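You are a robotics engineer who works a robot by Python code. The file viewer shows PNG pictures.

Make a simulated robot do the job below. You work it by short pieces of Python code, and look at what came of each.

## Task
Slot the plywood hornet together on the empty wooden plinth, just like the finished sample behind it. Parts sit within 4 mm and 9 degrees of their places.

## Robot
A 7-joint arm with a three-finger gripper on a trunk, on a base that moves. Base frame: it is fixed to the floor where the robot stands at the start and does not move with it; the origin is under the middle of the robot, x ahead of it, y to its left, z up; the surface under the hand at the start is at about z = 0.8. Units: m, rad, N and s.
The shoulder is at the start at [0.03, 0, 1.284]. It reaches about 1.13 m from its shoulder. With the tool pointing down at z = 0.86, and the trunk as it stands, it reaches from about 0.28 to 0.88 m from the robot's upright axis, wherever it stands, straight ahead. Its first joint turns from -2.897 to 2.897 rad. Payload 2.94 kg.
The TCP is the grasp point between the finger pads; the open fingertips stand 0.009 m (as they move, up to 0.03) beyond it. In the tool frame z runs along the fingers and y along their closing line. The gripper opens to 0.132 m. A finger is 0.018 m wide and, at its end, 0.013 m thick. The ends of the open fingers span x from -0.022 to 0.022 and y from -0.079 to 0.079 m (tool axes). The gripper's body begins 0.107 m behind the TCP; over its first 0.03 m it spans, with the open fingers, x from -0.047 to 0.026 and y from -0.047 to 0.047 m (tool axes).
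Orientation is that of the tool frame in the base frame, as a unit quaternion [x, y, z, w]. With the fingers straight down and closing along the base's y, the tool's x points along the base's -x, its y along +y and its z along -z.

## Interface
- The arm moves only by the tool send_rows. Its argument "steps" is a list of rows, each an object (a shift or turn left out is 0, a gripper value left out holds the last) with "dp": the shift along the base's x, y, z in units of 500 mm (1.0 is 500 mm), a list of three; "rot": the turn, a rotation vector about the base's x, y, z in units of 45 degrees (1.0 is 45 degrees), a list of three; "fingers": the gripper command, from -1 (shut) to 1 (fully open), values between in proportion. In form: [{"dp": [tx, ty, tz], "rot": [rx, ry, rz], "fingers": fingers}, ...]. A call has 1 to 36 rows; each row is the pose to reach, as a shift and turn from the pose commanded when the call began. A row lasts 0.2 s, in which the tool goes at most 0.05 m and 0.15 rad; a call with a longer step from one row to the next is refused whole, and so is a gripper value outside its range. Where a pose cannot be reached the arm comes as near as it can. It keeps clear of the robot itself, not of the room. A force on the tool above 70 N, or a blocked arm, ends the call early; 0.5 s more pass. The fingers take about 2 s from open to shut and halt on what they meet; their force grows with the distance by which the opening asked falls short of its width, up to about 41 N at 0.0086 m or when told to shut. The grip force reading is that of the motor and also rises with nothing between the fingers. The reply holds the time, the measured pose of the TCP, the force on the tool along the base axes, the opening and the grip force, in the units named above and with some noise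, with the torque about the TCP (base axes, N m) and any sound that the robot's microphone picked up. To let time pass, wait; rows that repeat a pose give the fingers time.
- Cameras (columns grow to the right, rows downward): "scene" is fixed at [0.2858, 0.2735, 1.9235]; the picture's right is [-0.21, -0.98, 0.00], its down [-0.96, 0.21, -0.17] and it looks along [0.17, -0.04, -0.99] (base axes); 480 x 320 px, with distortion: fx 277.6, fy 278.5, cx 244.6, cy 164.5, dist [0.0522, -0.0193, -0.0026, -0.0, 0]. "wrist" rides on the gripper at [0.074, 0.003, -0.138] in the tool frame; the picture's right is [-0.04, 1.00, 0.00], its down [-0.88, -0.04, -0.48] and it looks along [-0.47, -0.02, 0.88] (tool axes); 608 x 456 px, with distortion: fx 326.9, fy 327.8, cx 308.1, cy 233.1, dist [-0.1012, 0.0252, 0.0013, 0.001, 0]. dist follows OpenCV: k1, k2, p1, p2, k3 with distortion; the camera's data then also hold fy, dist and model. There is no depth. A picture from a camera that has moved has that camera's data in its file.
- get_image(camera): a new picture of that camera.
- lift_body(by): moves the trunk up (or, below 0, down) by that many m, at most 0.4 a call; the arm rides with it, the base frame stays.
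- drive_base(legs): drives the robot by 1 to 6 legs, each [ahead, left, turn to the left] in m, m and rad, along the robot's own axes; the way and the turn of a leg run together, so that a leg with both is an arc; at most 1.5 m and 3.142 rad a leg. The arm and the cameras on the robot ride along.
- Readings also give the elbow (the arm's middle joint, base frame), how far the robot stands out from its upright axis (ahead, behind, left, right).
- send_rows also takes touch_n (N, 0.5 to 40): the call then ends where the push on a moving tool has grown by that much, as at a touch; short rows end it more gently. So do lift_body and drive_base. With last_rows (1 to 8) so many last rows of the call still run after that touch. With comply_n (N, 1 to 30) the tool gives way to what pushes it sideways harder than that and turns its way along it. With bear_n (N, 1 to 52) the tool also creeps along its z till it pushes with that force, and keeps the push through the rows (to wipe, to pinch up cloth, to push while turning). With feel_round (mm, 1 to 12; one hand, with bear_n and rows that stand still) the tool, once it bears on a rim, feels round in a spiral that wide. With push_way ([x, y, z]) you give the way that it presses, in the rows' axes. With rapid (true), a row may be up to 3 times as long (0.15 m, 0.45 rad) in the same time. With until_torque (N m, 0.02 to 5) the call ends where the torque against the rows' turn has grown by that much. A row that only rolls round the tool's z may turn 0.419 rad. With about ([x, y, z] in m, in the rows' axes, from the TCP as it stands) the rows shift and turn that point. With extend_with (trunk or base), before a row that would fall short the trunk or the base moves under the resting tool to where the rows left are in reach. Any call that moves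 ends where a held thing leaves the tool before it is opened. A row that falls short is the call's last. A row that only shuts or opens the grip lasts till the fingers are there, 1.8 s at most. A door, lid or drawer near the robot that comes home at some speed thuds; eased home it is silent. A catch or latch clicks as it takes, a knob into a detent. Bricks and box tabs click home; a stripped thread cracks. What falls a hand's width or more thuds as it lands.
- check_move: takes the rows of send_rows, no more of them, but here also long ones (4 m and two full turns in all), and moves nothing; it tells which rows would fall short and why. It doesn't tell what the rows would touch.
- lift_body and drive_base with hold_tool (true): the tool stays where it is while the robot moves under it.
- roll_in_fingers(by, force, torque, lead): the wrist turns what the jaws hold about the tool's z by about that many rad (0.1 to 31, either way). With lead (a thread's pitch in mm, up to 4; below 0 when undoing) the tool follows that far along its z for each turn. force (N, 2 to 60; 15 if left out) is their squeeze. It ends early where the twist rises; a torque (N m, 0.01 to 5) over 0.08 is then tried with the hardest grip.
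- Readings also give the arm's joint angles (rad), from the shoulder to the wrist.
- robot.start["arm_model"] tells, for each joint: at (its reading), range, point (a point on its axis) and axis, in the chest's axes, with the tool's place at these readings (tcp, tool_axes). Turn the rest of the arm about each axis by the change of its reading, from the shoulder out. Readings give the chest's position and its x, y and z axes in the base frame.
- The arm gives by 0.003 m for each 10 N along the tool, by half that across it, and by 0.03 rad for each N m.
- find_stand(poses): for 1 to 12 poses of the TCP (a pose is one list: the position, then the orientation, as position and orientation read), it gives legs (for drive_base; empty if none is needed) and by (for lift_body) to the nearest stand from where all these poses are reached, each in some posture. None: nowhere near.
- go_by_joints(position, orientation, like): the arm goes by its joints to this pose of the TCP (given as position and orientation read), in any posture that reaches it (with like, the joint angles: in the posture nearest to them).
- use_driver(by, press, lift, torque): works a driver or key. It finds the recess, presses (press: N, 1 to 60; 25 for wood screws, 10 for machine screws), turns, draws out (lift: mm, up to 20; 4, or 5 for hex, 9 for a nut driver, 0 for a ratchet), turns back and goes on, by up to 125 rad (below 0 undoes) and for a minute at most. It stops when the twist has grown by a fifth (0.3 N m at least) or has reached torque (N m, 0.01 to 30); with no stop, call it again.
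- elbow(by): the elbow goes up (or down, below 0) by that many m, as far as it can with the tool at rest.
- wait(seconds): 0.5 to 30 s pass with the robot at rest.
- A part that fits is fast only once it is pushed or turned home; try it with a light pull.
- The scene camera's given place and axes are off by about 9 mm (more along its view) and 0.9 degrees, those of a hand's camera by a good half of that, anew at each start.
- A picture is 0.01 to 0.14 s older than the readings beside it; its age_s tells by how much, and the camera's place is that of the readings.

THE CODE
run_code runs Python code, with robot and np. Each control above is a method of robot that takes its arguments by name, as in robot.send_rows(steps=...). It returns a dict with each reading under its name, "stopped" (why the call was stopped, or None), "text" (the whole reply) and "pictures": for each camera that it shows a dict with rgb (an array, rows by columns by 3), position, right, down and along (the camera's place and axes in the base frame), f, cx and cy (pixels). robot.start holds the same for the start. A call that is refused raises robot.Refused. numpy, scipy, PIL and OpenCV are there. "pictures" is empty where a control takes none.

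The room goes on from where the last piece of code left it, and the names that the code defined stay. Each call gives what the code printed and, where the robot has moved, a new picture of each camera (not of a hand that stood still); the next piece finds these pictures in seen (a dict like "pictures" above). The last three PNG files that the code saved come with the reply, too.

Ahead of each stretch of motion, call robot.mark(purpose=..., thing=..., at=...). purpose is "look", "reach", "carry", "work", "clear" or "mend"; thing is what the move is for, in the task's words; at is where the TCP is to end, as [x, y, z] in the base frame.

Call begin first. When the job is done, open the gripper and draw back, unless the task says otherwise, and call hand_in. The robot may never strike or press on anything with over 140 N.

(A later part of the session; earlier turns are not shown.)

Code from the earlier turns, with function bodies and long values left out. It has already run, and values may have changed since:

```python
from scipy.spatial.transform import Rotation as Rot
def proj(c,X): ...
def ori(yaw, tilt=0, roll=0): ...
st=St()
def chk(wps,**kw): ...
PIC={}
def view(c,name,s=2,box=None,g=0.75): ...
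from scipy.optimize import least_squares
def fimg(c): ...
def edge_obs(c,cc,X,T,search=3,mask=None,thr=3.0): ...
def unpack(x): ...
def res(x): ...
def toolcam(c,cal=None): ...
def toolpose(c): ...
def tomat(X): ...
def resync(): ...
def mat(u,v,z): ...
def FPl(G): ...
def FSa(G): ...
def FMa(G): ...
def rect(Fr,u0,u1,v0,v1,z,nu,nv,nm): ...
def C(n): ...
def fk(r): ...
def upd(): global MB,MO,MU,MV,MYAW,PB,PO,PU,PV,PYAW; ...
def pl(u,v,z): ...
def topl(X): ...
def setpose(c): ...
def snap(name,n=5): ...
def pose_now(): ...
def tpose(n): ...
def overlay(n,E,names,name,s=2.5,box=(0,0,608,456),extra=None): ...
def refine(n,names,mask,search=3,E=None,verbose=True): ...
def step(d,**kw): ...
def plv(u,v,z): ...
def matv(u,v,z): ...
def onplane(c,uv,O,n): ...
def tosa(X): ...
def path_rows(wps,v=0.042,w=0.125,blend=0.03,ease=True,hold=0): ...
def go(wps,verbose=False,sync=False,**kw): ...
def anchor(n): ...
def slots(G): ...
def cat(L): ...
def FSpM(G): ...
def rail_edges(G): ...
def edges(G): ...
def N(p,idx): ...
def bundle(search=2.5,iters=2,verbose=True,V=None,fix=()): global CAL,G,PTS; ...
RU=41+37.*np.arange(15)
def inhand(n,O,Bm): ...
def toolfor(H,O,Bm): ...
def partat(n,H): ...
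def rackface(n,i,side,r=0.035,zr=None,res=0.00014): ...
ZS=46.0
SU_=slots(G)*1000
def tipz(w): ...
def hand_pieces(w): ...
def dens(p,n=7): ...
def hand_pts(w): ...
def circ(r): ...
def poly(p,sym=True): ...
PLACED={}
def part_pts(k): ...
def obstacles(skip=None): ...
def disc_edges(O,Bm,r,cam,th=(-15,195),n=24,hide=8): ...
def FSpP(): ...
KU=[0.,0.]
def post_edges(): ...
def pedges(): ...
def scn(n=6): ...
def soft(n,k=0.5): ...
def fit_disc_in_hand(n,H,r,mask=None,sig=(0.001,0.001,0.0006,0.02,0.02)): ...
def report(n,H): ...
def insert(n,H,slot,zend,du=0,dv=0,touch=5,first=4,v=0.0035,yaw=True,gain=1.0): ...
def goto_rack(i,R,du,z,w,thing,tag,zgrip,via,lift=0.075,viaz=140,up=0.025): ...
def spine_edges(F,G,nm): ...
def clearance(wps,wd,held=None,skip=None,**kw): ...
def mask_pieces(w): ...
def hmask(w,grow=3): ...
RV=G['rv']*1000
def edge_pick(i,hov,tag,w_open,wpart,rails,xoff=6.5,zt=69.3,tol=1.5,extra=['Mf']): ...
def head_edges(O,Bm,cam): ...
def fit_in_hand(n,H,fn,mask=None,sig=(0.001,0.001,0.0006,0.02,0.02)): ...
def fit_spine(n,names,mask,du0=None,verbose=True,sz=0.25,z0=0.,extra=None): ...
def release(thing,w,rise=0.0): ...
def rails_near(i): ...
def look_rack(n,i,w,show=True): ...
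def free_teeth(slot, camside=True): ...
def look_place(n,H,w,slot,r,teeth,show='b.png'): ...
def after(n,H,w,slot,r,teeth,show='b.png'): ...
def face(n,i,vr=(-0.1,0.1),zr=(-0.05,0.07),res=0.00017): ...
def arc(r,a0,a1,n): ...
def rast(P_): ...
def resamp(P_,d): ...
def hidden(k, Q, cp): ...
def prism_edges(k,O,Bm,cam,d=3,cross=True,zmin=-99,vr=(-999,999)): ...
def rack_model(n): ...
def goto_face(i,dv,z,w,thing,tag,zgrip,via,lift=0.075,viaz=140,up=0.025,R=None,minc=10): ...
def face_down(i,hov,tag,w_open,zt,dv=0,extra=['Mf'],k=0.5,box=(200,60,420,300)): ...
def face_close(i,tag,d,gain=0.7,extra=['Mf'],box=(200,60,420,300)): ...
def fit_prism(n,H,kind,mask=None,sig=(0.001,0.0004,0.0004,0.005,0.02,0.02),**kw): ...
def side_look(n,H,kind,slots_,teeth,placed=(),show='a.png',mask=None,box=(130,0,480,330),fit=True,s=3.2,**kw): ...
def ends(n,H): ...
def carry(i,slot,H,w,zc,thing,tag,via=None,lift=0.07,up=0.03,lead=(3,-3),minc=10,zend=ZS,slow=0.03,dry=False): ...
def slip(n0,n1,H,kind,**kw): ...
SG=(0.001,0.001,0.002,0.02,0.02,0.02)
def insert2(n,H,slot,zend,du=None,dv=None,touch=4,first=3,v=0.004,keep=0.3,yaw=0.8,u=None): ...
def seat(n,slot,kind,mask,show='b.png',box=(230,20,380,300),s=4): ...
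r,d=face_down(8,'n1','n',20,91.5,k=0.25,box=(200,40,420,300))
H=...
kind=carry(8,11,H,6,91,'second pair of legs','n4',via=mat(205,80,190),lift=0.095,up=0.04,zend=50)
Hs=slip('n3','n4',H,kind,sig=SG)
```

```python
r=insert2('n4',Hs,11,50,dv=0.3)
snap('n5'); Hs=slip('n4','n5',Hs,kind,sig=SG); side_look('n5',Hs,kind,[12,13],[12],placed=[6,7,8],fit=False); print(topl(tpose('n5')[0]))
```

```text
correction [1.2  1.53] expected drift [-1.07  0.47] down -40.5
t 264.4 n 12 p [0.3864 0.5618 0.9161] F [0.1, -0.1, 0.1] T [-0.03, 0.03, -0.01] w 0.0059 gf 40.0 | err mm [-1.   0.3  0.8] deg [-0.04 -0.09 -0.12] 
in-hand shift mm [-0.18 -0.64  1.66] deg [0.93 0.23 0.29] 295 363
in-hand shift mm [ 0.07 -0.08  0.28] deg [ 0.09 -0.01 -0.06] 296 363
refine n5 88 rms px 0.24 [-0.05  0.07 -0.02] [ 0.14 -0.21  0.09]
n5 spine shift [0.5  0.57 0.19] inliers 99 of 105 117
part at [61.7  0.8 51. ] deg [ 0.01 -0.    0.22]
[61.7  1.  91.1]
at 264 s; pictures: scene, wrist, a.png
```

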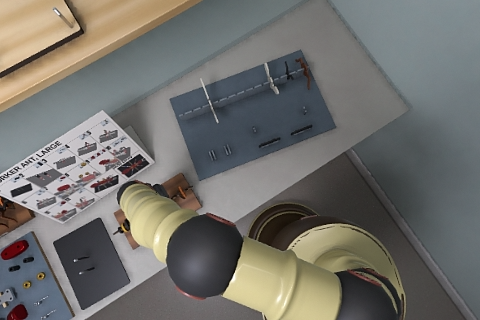

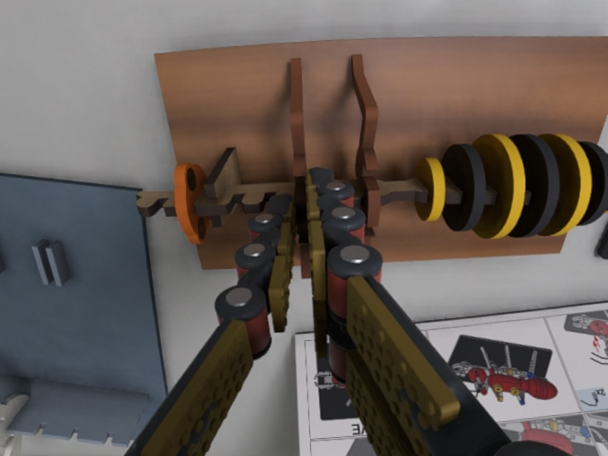

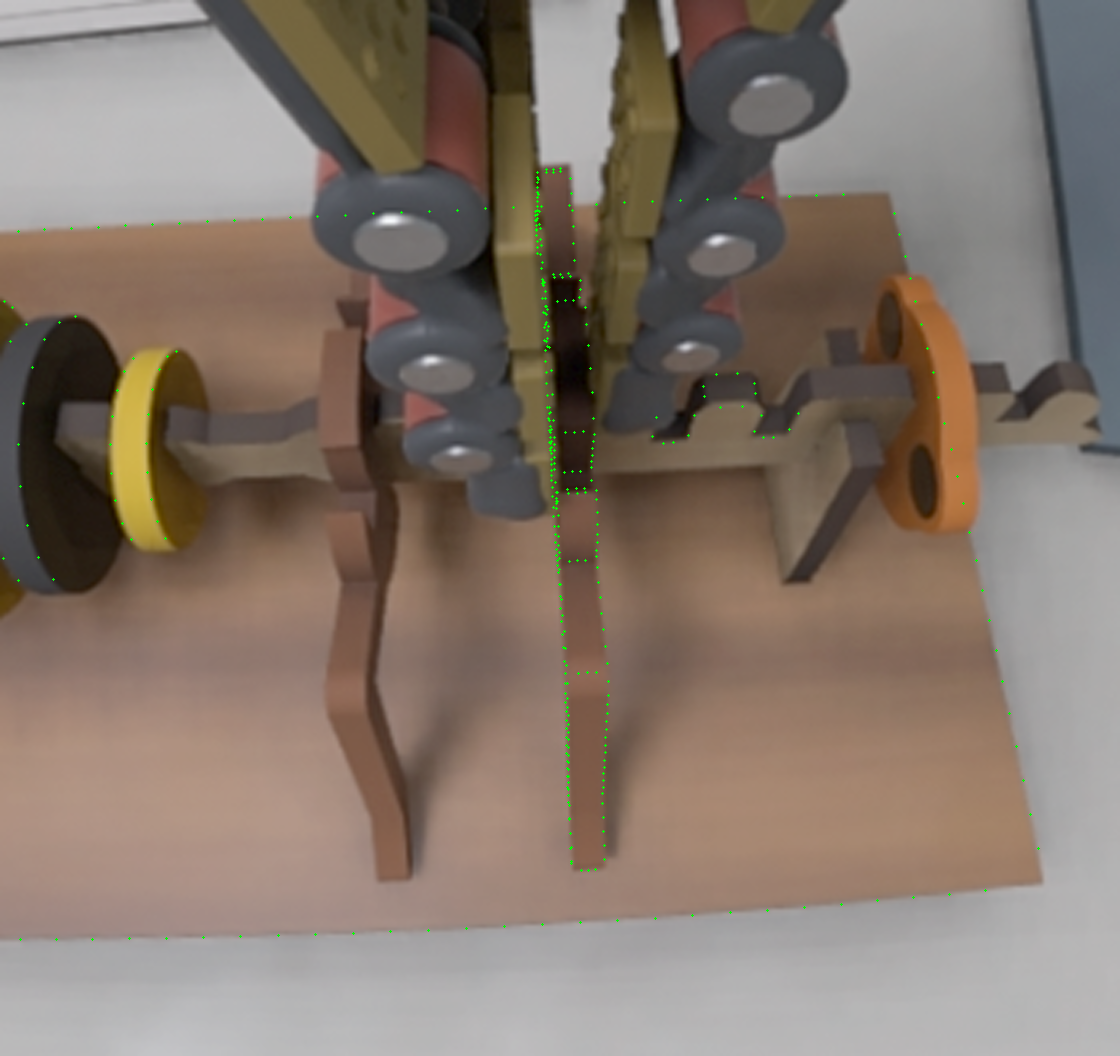

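```python
PLACED[11]=kind
release('second pair of legs',14)
snap('n6'); side_look('n6',None,kind,[12,13],[12],placed=[6,7,8],mask=hmask(14),show=None)
seat('n6',11,kind,hmask(14)); seat('n6',9,kind,hmask(14),show=None)
rr=chk([(st.p+[0,0,0.06],None,None),(mat(260,90,155),None,None),(mat(RU[14],RV,147),ori(MYAW),None),(mat(RU[14],RV,91),None,None)])
goto_face(15,0,117,20,'third pair of legs','o1',92,via=mat(260,90,155),lift=0.06,up=0.035)
look_rack('o1',15,20)
```

```text
t 265.2 n 1 p [0.3858 0.5614 0.916 ] F [-0.6, 0.2, 0.4] T [0.0, 0.02, 0.0] w 0.0141 gf 0.1 | err mm [-1.6 -0.1  0.6] deg [-0.22  0.03 -0.14] ['mean force: [-0.19, 0.17, 0.16]']
refine n6 90 rms px 0.26 [ 0.03  0.01 -0.01] [ 0.52  0.34 -0.45]
n6 spine shift [-0.1   0.41  0.27] inliers 98 of 104 117
slot 11 off mm [-0.15 -0.61  3.43] deg [ 1.   -0.4  -0.18] 332
slot 9 off mm [ 0.27 -0.51  1.76] deg [ 0.08  0.02 -0.15] 197
23 every row is in reach
[2, 12, 33, 49, 53, 60, 81, 111, 92, 80, 80, 91, 94, 58, 38, 30, 30, 29, 30, 38, 29, 21, 16, 14] [2, 12, 33, 49, 53, 60, 81, 111, 92, 80, 80, 91, 94, 58, 38, 30, 30, 29, 30, 38, 29, 21, 16, 14]
t 271.0 n 24 p [ 0.7875 -0.0686  0.9268] F [0.2, -0.2, -0.3] T [0.02, 0.03, 0.01] w 0.02 gf 0.1 | err mm [-1.7  0.8  1.3] deg [ 0.12  0.   -0.19] 
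refine o1 260 rms px 0.37 [ 0.2  -0.01 -0.  ] [ 1.2  -0.99 -1.19]
tcp [558.7 259.3 117.2]
at 271 s; pictures: scene, wrist, b.png, a.png
```

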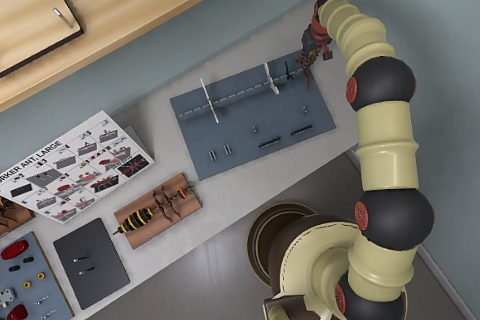

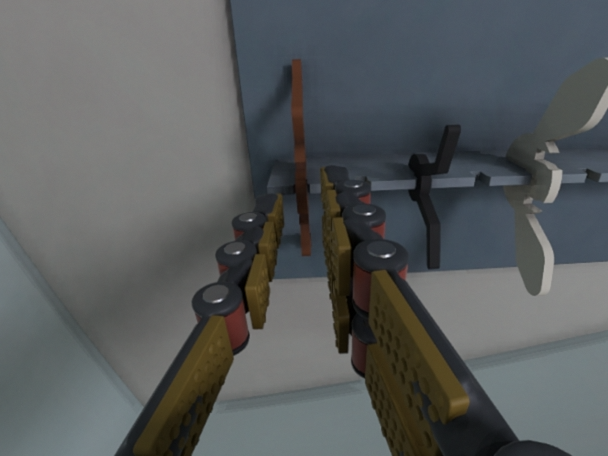

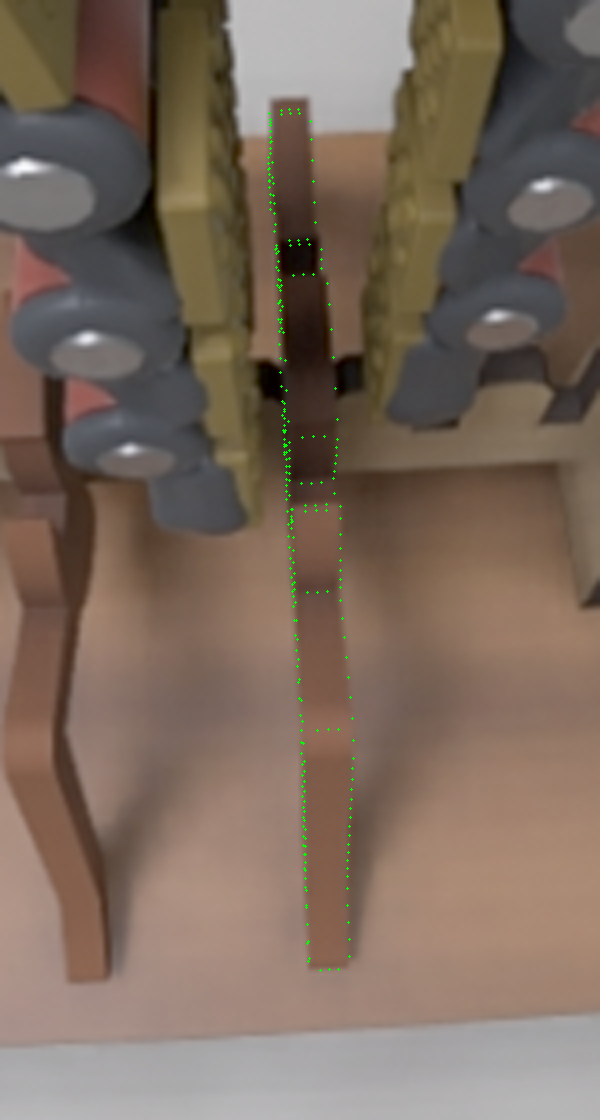

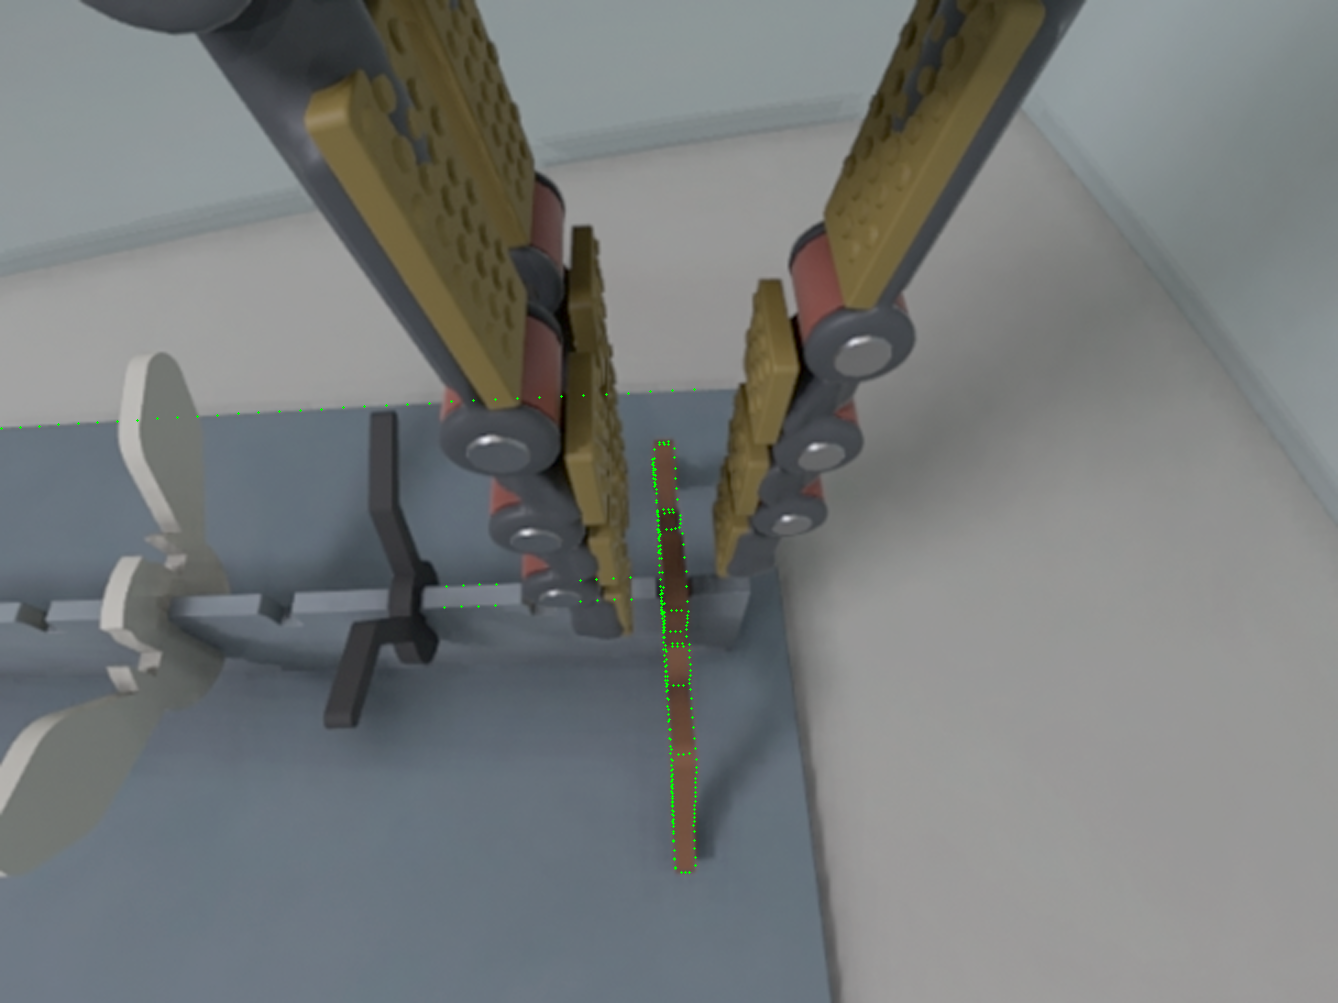

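```python
r,d=face_down(15,'o1','o',20,91.7,k=0.3,box=(200,40,420,300)); print(d)
if not r['stopped'] and abs(d[0])<2.2 and abs(d[1])<2.5 and abs(d[2])<2: H=face_close(15,'o',d,gain=0.9,box=(200,40,420,300))
```

```text
t 272.7 n 6 p [ 0.7882 -0.0688  0.9002] F [0.0, 1.0, 1.3] T [0.02, -0.01, -0.01] w 0.02 gf 0.0 | err mm [-1.   0.5 -0. ] deg [ 0.09  0.11 -0.07] 
refine o2 273 rms px 0.35 [ 0.31  0.06 -0.02] [ 1.22 -1.62  0.25]
tcp [559.4 259.7  91.9] want [559.         259.67709288] 91.7
[0.4        0.02290712 0.2       ]
t 273.9 n 1 p [ 0.7887 -0.0687  0.9002] F [0.5, 0.3, 0.3] T [-0.02, 0.01, -0.01] w 0.0061 gf 36.8 | err mm [-0.4  0.7 -0. ] deg [-0.32  0.28 -0.1 ] ['mean force: [-0.05, -0.09, -0.01]']
refine o3 103 rms px 0.27 [ 0.19 -0.02 -0.06] [ 0.58 -0.88 -0.22]
tcp [558.8 259.9  91.5]
H [ 0.03 -0.11 40.26] [-0.08 -0.27 -0.16]
at 274 s; pictures: scene, wrist, a.png, b.png
```

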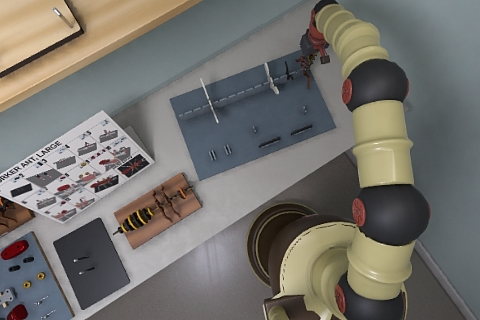

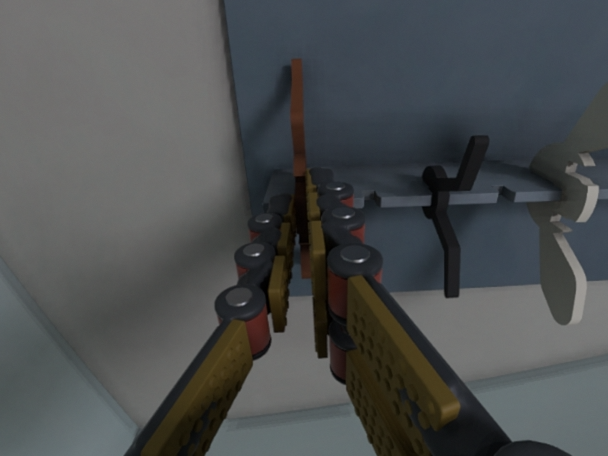

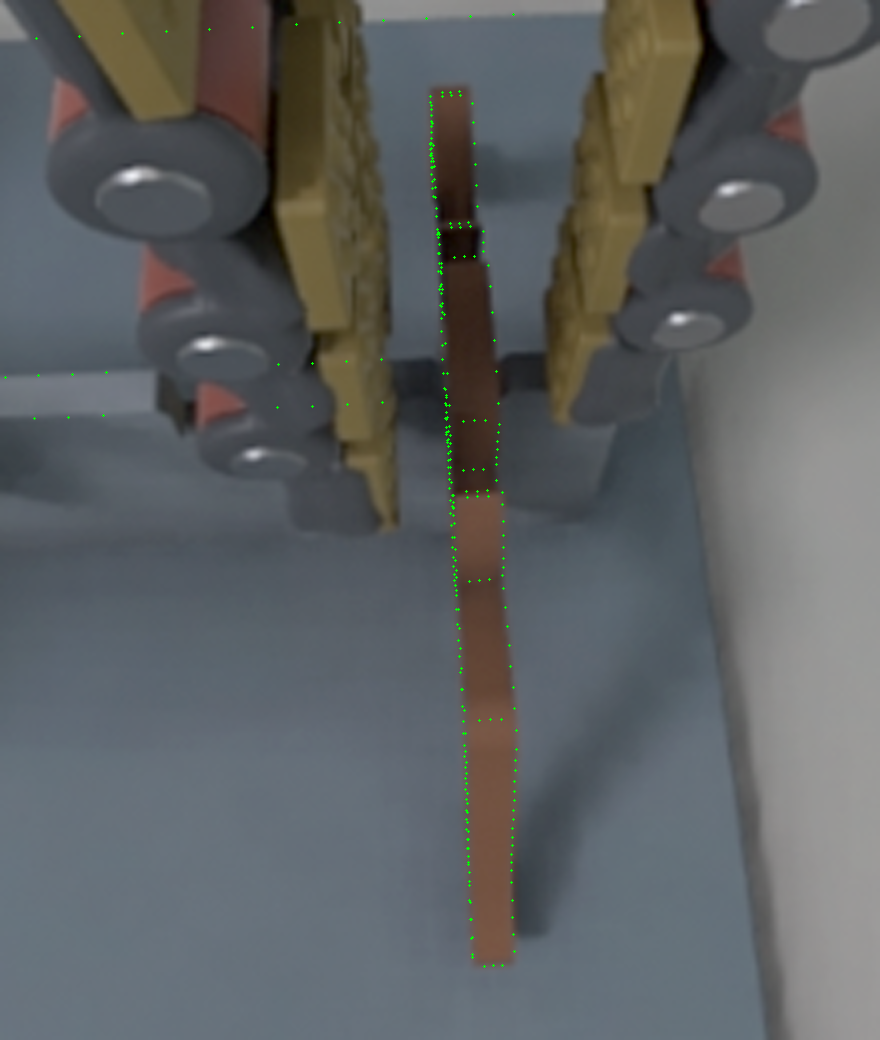

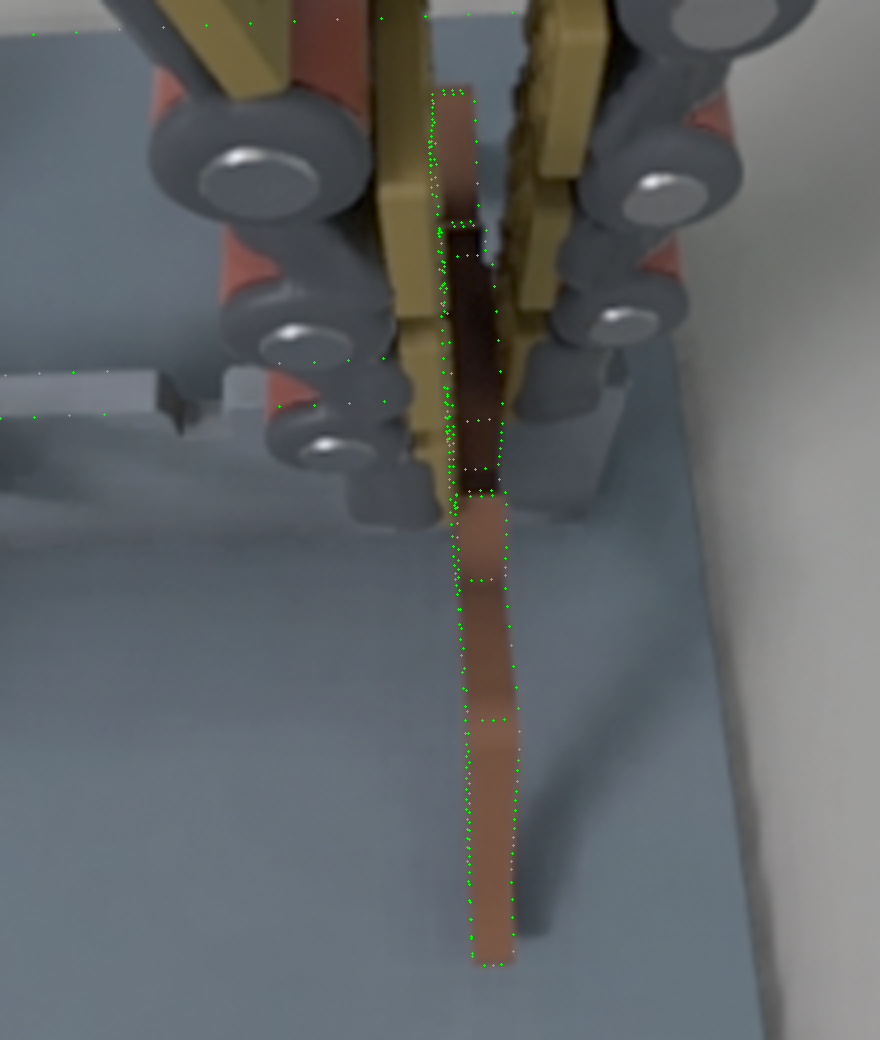

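```python
soft('o3',0.5)
kind=carry(15,13,H,6,91,'third pair of legs','o4',via=mat(290,70,200),lift=0.125,up=0.045,zend=50,minc=14)
Hs=slip('o3','o4',H,kind,sig=SG)
side_look('o4',Hs,kind,[15],[14],placed=[6,7,8,11],fit=False); print(topl(tpose('o4')[0]))
```

```text
[(2, 6), (8, 0), (16, 0), (27, 0), (44, 7), (69, 35), (86, 62), (92, 44), (88, 35), (88, 38), (86, 34), (88, 30), (104, 43), (130, 79), (137, 85), (123, 76), (121, 57), (124, 57), (135, 70), (123, 101), (99, 75), (85, 53), (81, 44), (74, 40), (63, 30), (51, 18), (43, 10), (38, 4), (35, 2)]
t 280.8 n 29 p [0.3965 0.5269 0.9571] F [0.6, 0.2, -0.1] T [0.02, 0.0, 0.03] w 0.0061 gf 39.8 | err mm [-1.3 -1.4  0.8] deg [-0.14 -0.1   0.1 ] 
in-hand shift mm [ 0.3  -0.61  1.72] deg [ 0.78 -0.91 -0.67] 343 364
in-hand shift mm [ 0.13 -0.06 -1.43] deg [ 0.1  -0.36  0.35] 242 268
refine o4 89 rms px 0.25 [0.06 0.09 0.03] [ 0.1   0.25 -0.3 ]
o4 spine shift [0.02 0.44 0.19] inliers 145 of 161 227
part at [97.8 -1.4 90. ] deg [ 0.08 -1.35 -0.19]
[ 97.2  -1.1 131.7]
at 281 s; pictures: scene, wrist, a.png
```

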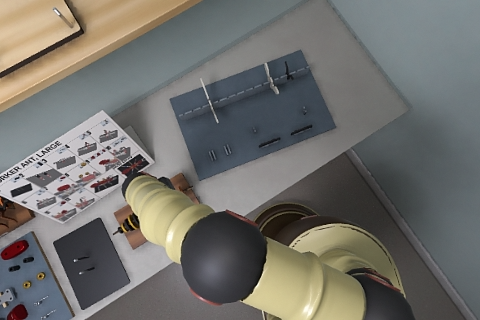

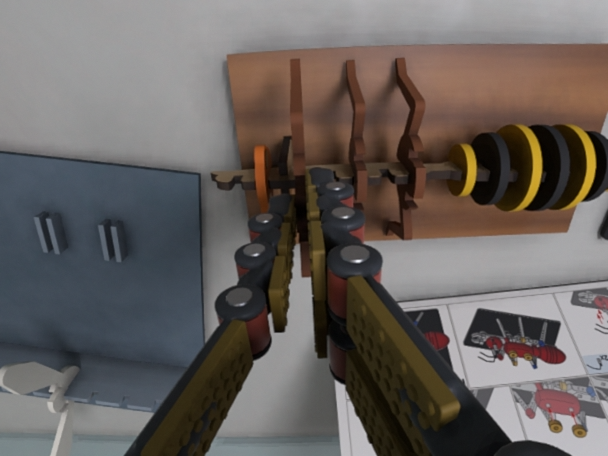

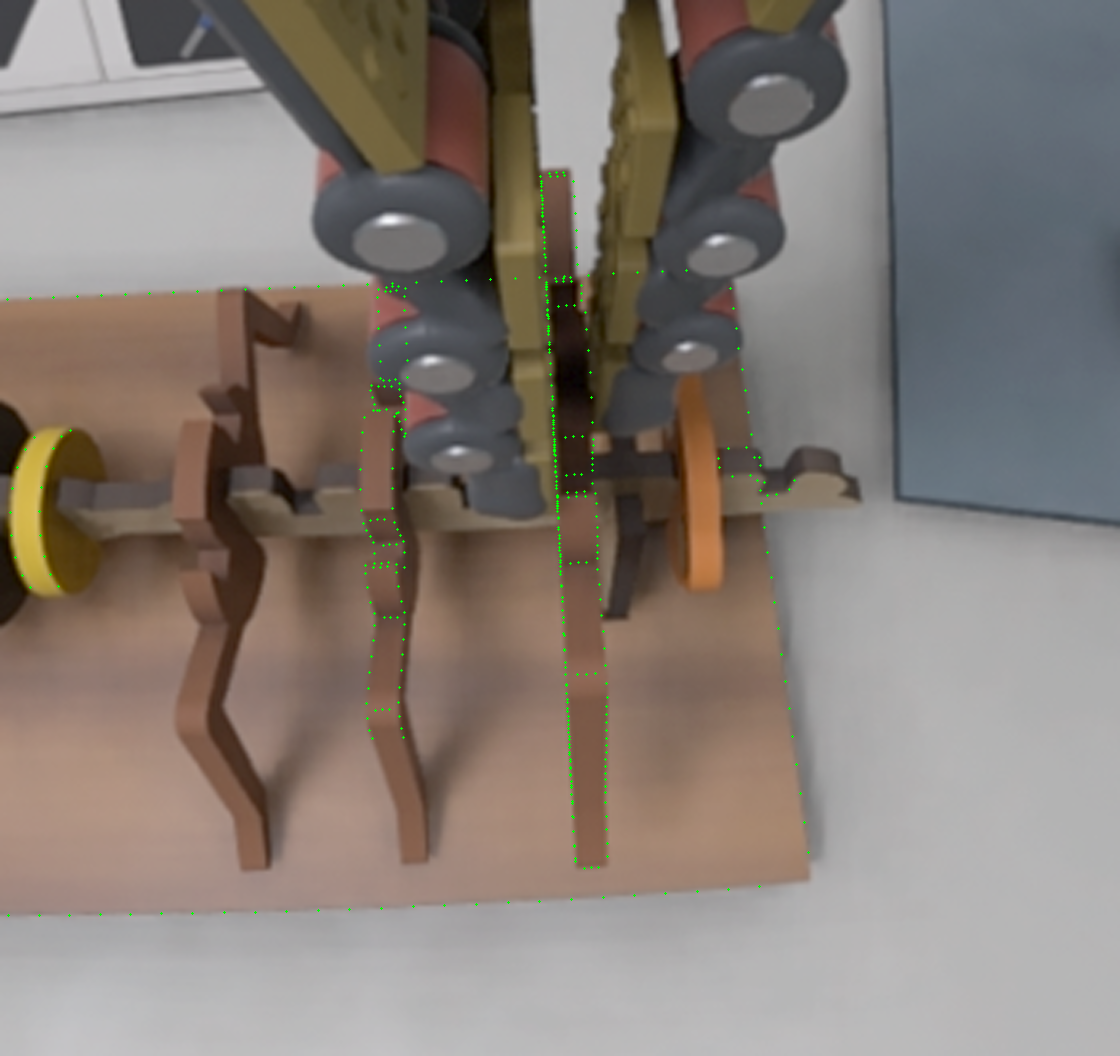

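```python
r=insert2('o4',Hs,13,48.6,du=0.1,dv=0.2)
snap('o5'); Hs=slip('o4','o5',Hs,kind,sig=SG); side_look('o5',Hs,kind,[15],[14],placed=[8,11],fit=False); print(topl(tpose('o5')[0]))
```

```text
correction [0.46 0.94] expected drift [-1.16  0.66] down -40.8
t 283.7 n 12 p [0.3982 0.5278 0.9155] F [-0.3, 0.3, 0.0] T [0.01, 0.02, -0.01] w 0.0061 gf 40.2 | err mm [-0.6 -0.5 -0. ] deg [-0.15 -0.03  0.12] 
in-hand shift mm [ 0.1  -0.47  0.97] deg [ 0.61 -0.1  -0.09] 311 361
in-hand shift mm [-0.05 -0.08  0.63] deg [0.12 0.11 0.07] 241 268
refine o5 74 rms px 0.17 [ 0.02  0.01 -0.  ] [-0.09 -0.05  0.21]
o5 spine shift [0.59 0.49 0.14] inliers 80 of 96 148
part at [98.1  0.3 49.5] deg [ 0.19 -1.39 -0.23]
[97.4  0.7 90.6]
at 284 s; pictures: scene, wrist, a.png
```

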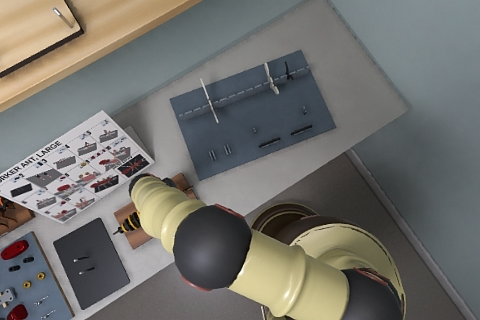

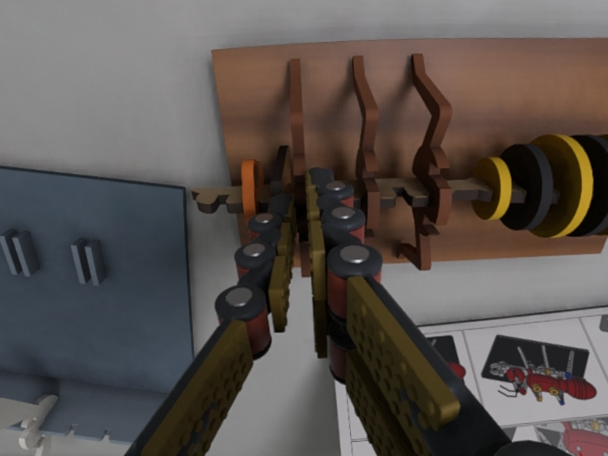

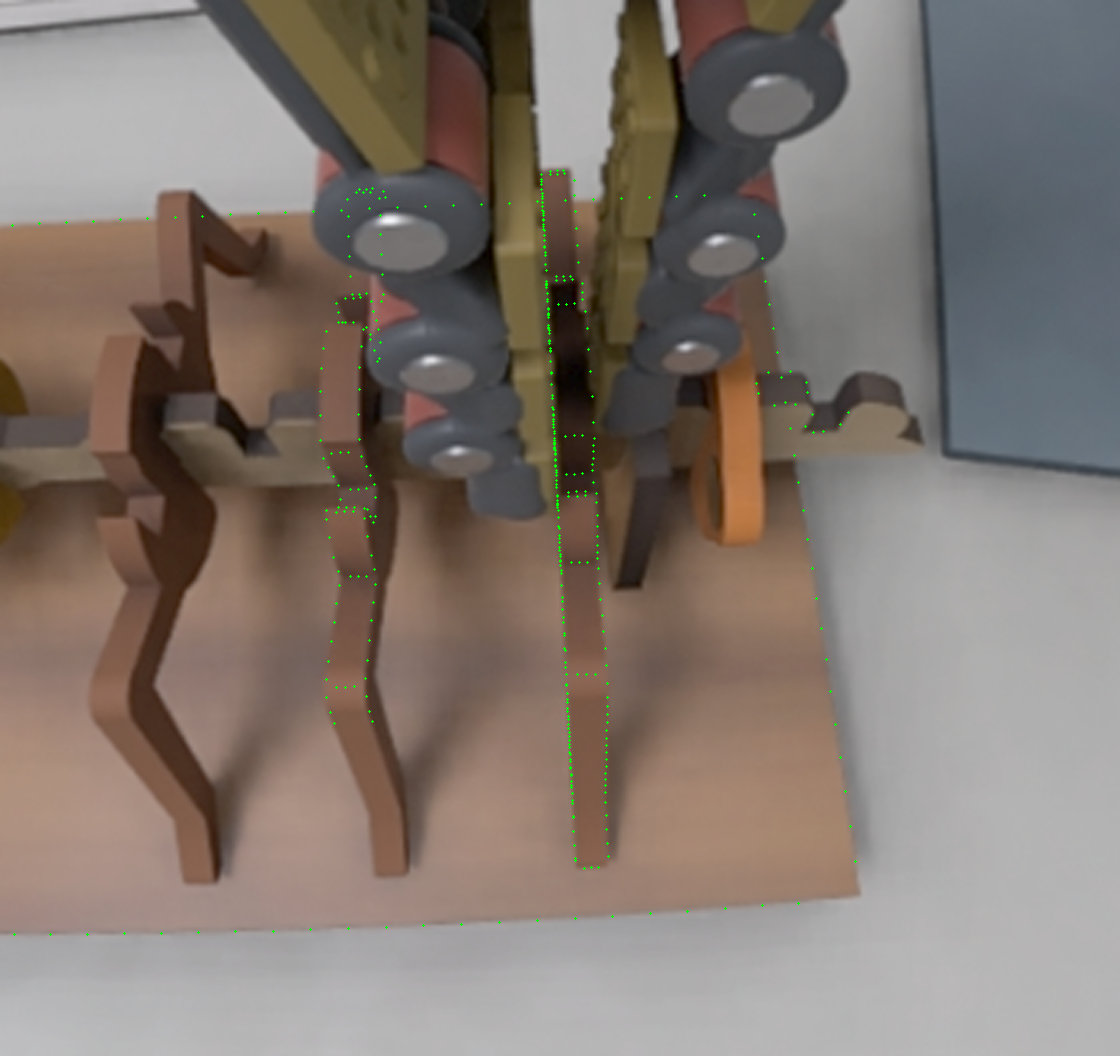

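```python
PLACED[13]=kind
release('third pair of legs',13)
snap('o6'); side_look('o6',None,kind,[15],[14],placed=[8,11],mask=hmask(14),show=None)
seat('o6',13,kind,hmask(14),show=None); seat('o6',11,kind,hmask(14),show=None); seat('o6',9,kind,hmask(14),show=None)
view(PIC['s1'],'c.png',2); view(PIC['s2'],'b.png',2)
goto_face(11,48,131,20,'small wings','p1_',95.5,via=mat(250,120,155),lift=0.06,up=0.025)
look_rack('p1_',11,20)
```

```text
t 284.5 n 1 p [0.3982 0.5279 0.916 ] F [-0.5, -0.1, 0.0] T [0.01, 0.0, 0.01] w 0.0125 gf 0.1 | err mm [-0.6 -0.3  0.5] deg [-0.15 -0.03  0.12] ['mean force: [-0.21, -0.04, 0.15]']
refine o6 75 rms px 0.18 [ 0.03  0.02 -0.01] [-0.16 -0.1   0.31]
o6 spine shift [0.05 0.47 0.06] inliers 79 of 92 148
slot 13 off mm [ 0.11 -0.76  3.11] deg [ 0.92 -0.29 -0.11] 325
slot 11 off mm [ 0.35 -0.36  1.76] deg [ 0.25  0.15 -0.27] 195
slot 9 off mm [ 0.89 -1.12  2.68] deg [-0.37  0.03  0.3 ] 377
[0, 11, 32, 48, 57, 70, 96, 91, 66, 54, 54, 74, 84, 61, 49, 41, 32, 24, 16, 12, 11] [0, 11, 32, 48, 57, 70, 96, 91, 66, 54, 54, 74, 84, 61, 49, 41, 32, 24, 16, 12, 11]
t 289.1 n 21 p [0.8136 0.0829 0.9391] F [-1.1, -0.6, -0.6] T [-0.02, -0.02, 0.0] w 0.0201 gf 0.0 | err mm [ 0.2 -1.4 -0.5] deg [-0.12  0.06  0.13] 
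refine p1_ 251 rms px 0.32 [ 0.08 -0.06 -0.03] [ 0.35 -0.53 -0.31]
tcp [412.9 308.1 130.3]
at 289 s; pictures: scene, wrist, c.png, b.png, a.png
```

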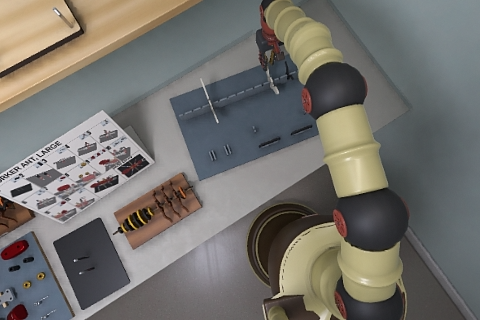

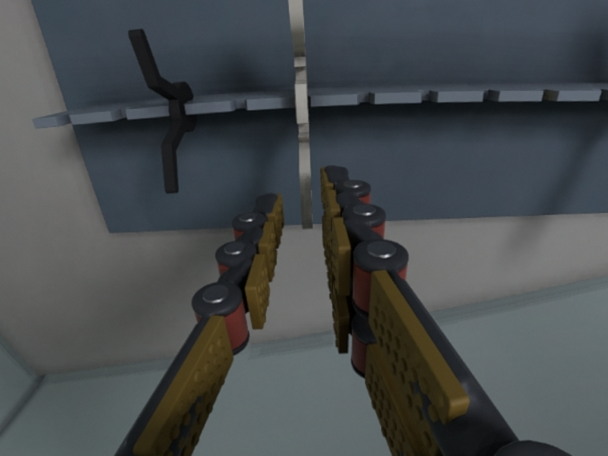

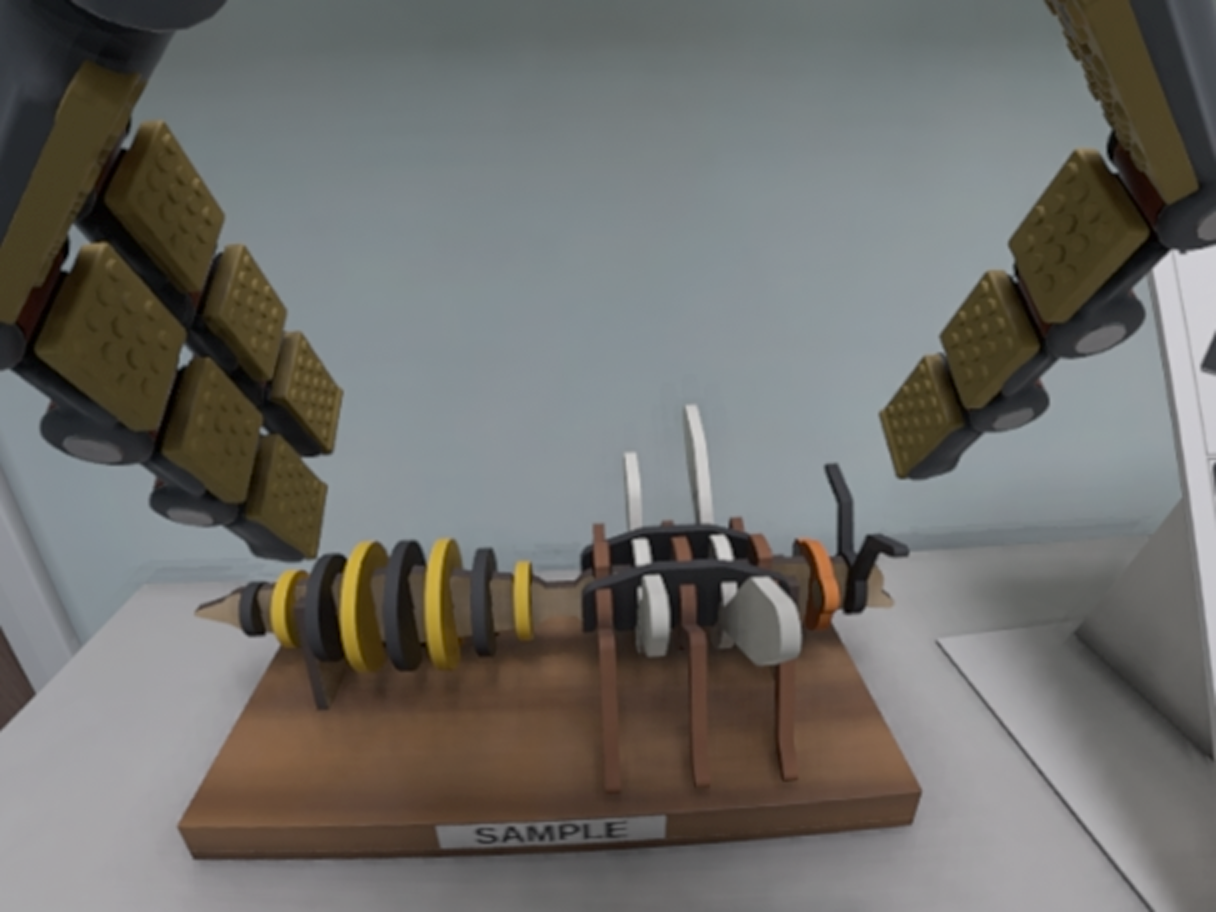

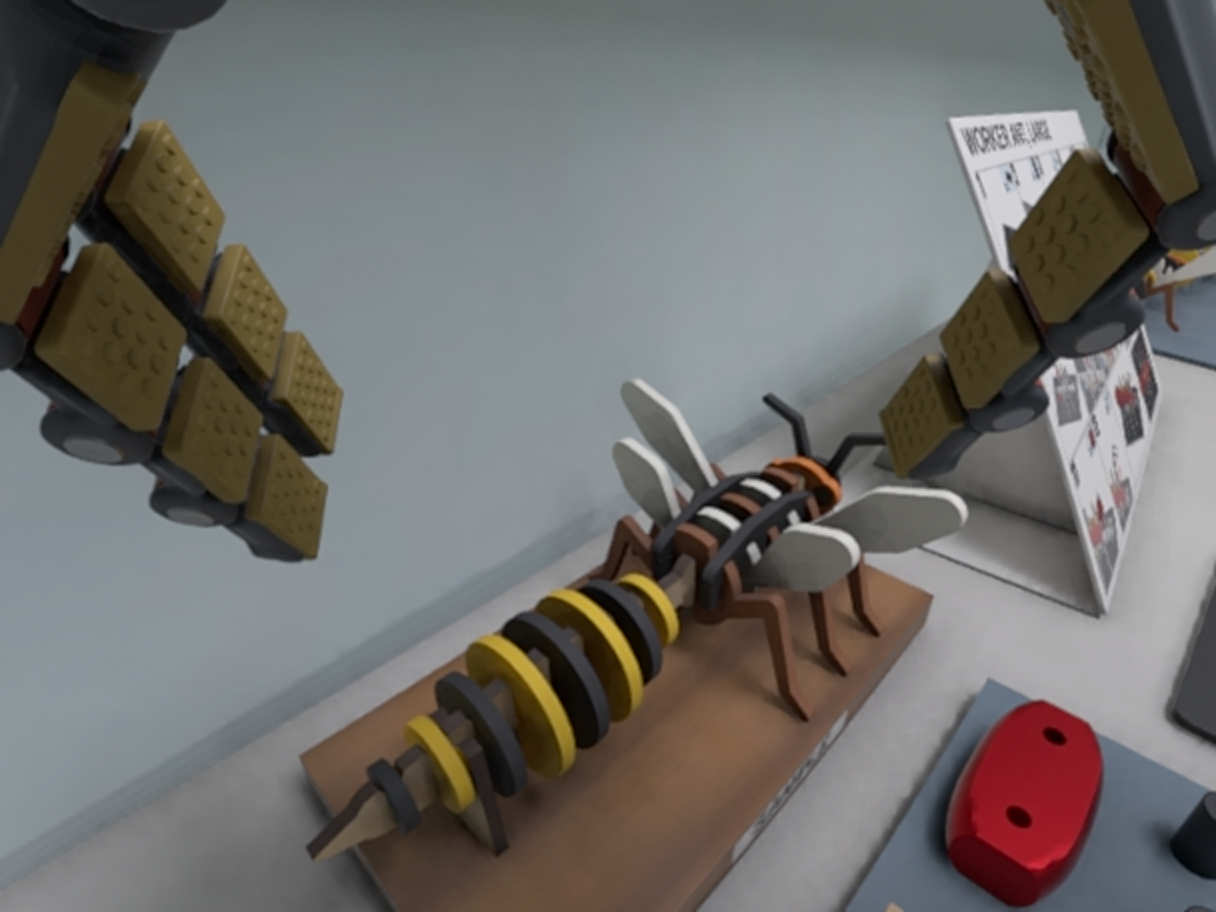

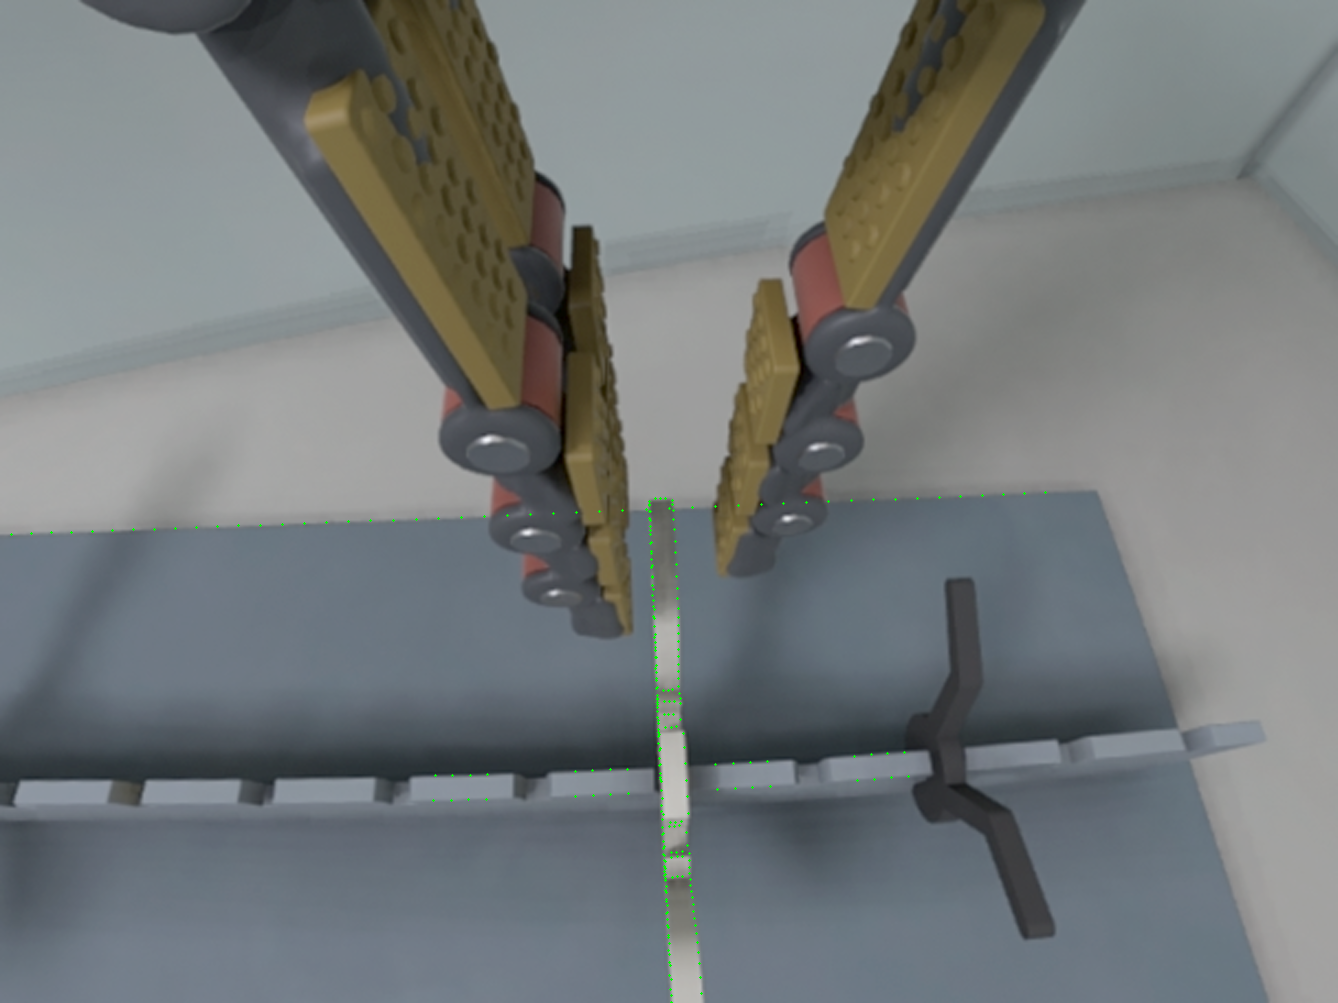

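```python
r,d=face_down(11,'p1_','p',20,96,dv=48,k=0.3,box=(200,0,420,260)); print(d)
if not r['stopped'] and abs(d[0])<2.2 and abs(d[1])<2.5 and abs(d[2])<2: H=face_close(11,'p',d,gain=0.9,box=(200,0,420,260))
```

```text
t 291.2 n 7 p [0.8129 0.0849 0.9047] F [-0.2, -0.1, 0.1] T [-0.02, 0.01, 0.01] w 0.0201 gf 0.0 | err mm [-0.5  0.5  0.2] deg [-0.14  0.    0.15] 
refine p2 241 rms px 0.42 [ 0.11 -0.06 -0.03] [ 0.41 -1.28  0.51]
tcp [411.5 307.6  96.8] want [411.         307.67709288] 96
[ 0.5        -0.07709288  0.8       ]
t 292.3 n 1 p [0.8126 0.0855 0.9047] F [0.8, 1.0, 0.4] T [-0.01, 0.01, 0.03] w 0.0063 gf 39.7 | err mm [-0.8  0.7  0.2] deg [-0.23  0.09  0.14] 
refine p3 145 rms px 0.38 [ 0.05 -0.1  -0.08] [ 1.05 -0.66 -0.41]
tcp [410.6 308.2  95.9]
H [48.52 -0.25 44.65] [-0.18 -0.01  0.05]
at 292 s; pictures: scene, wrist, a.png, b.png
```

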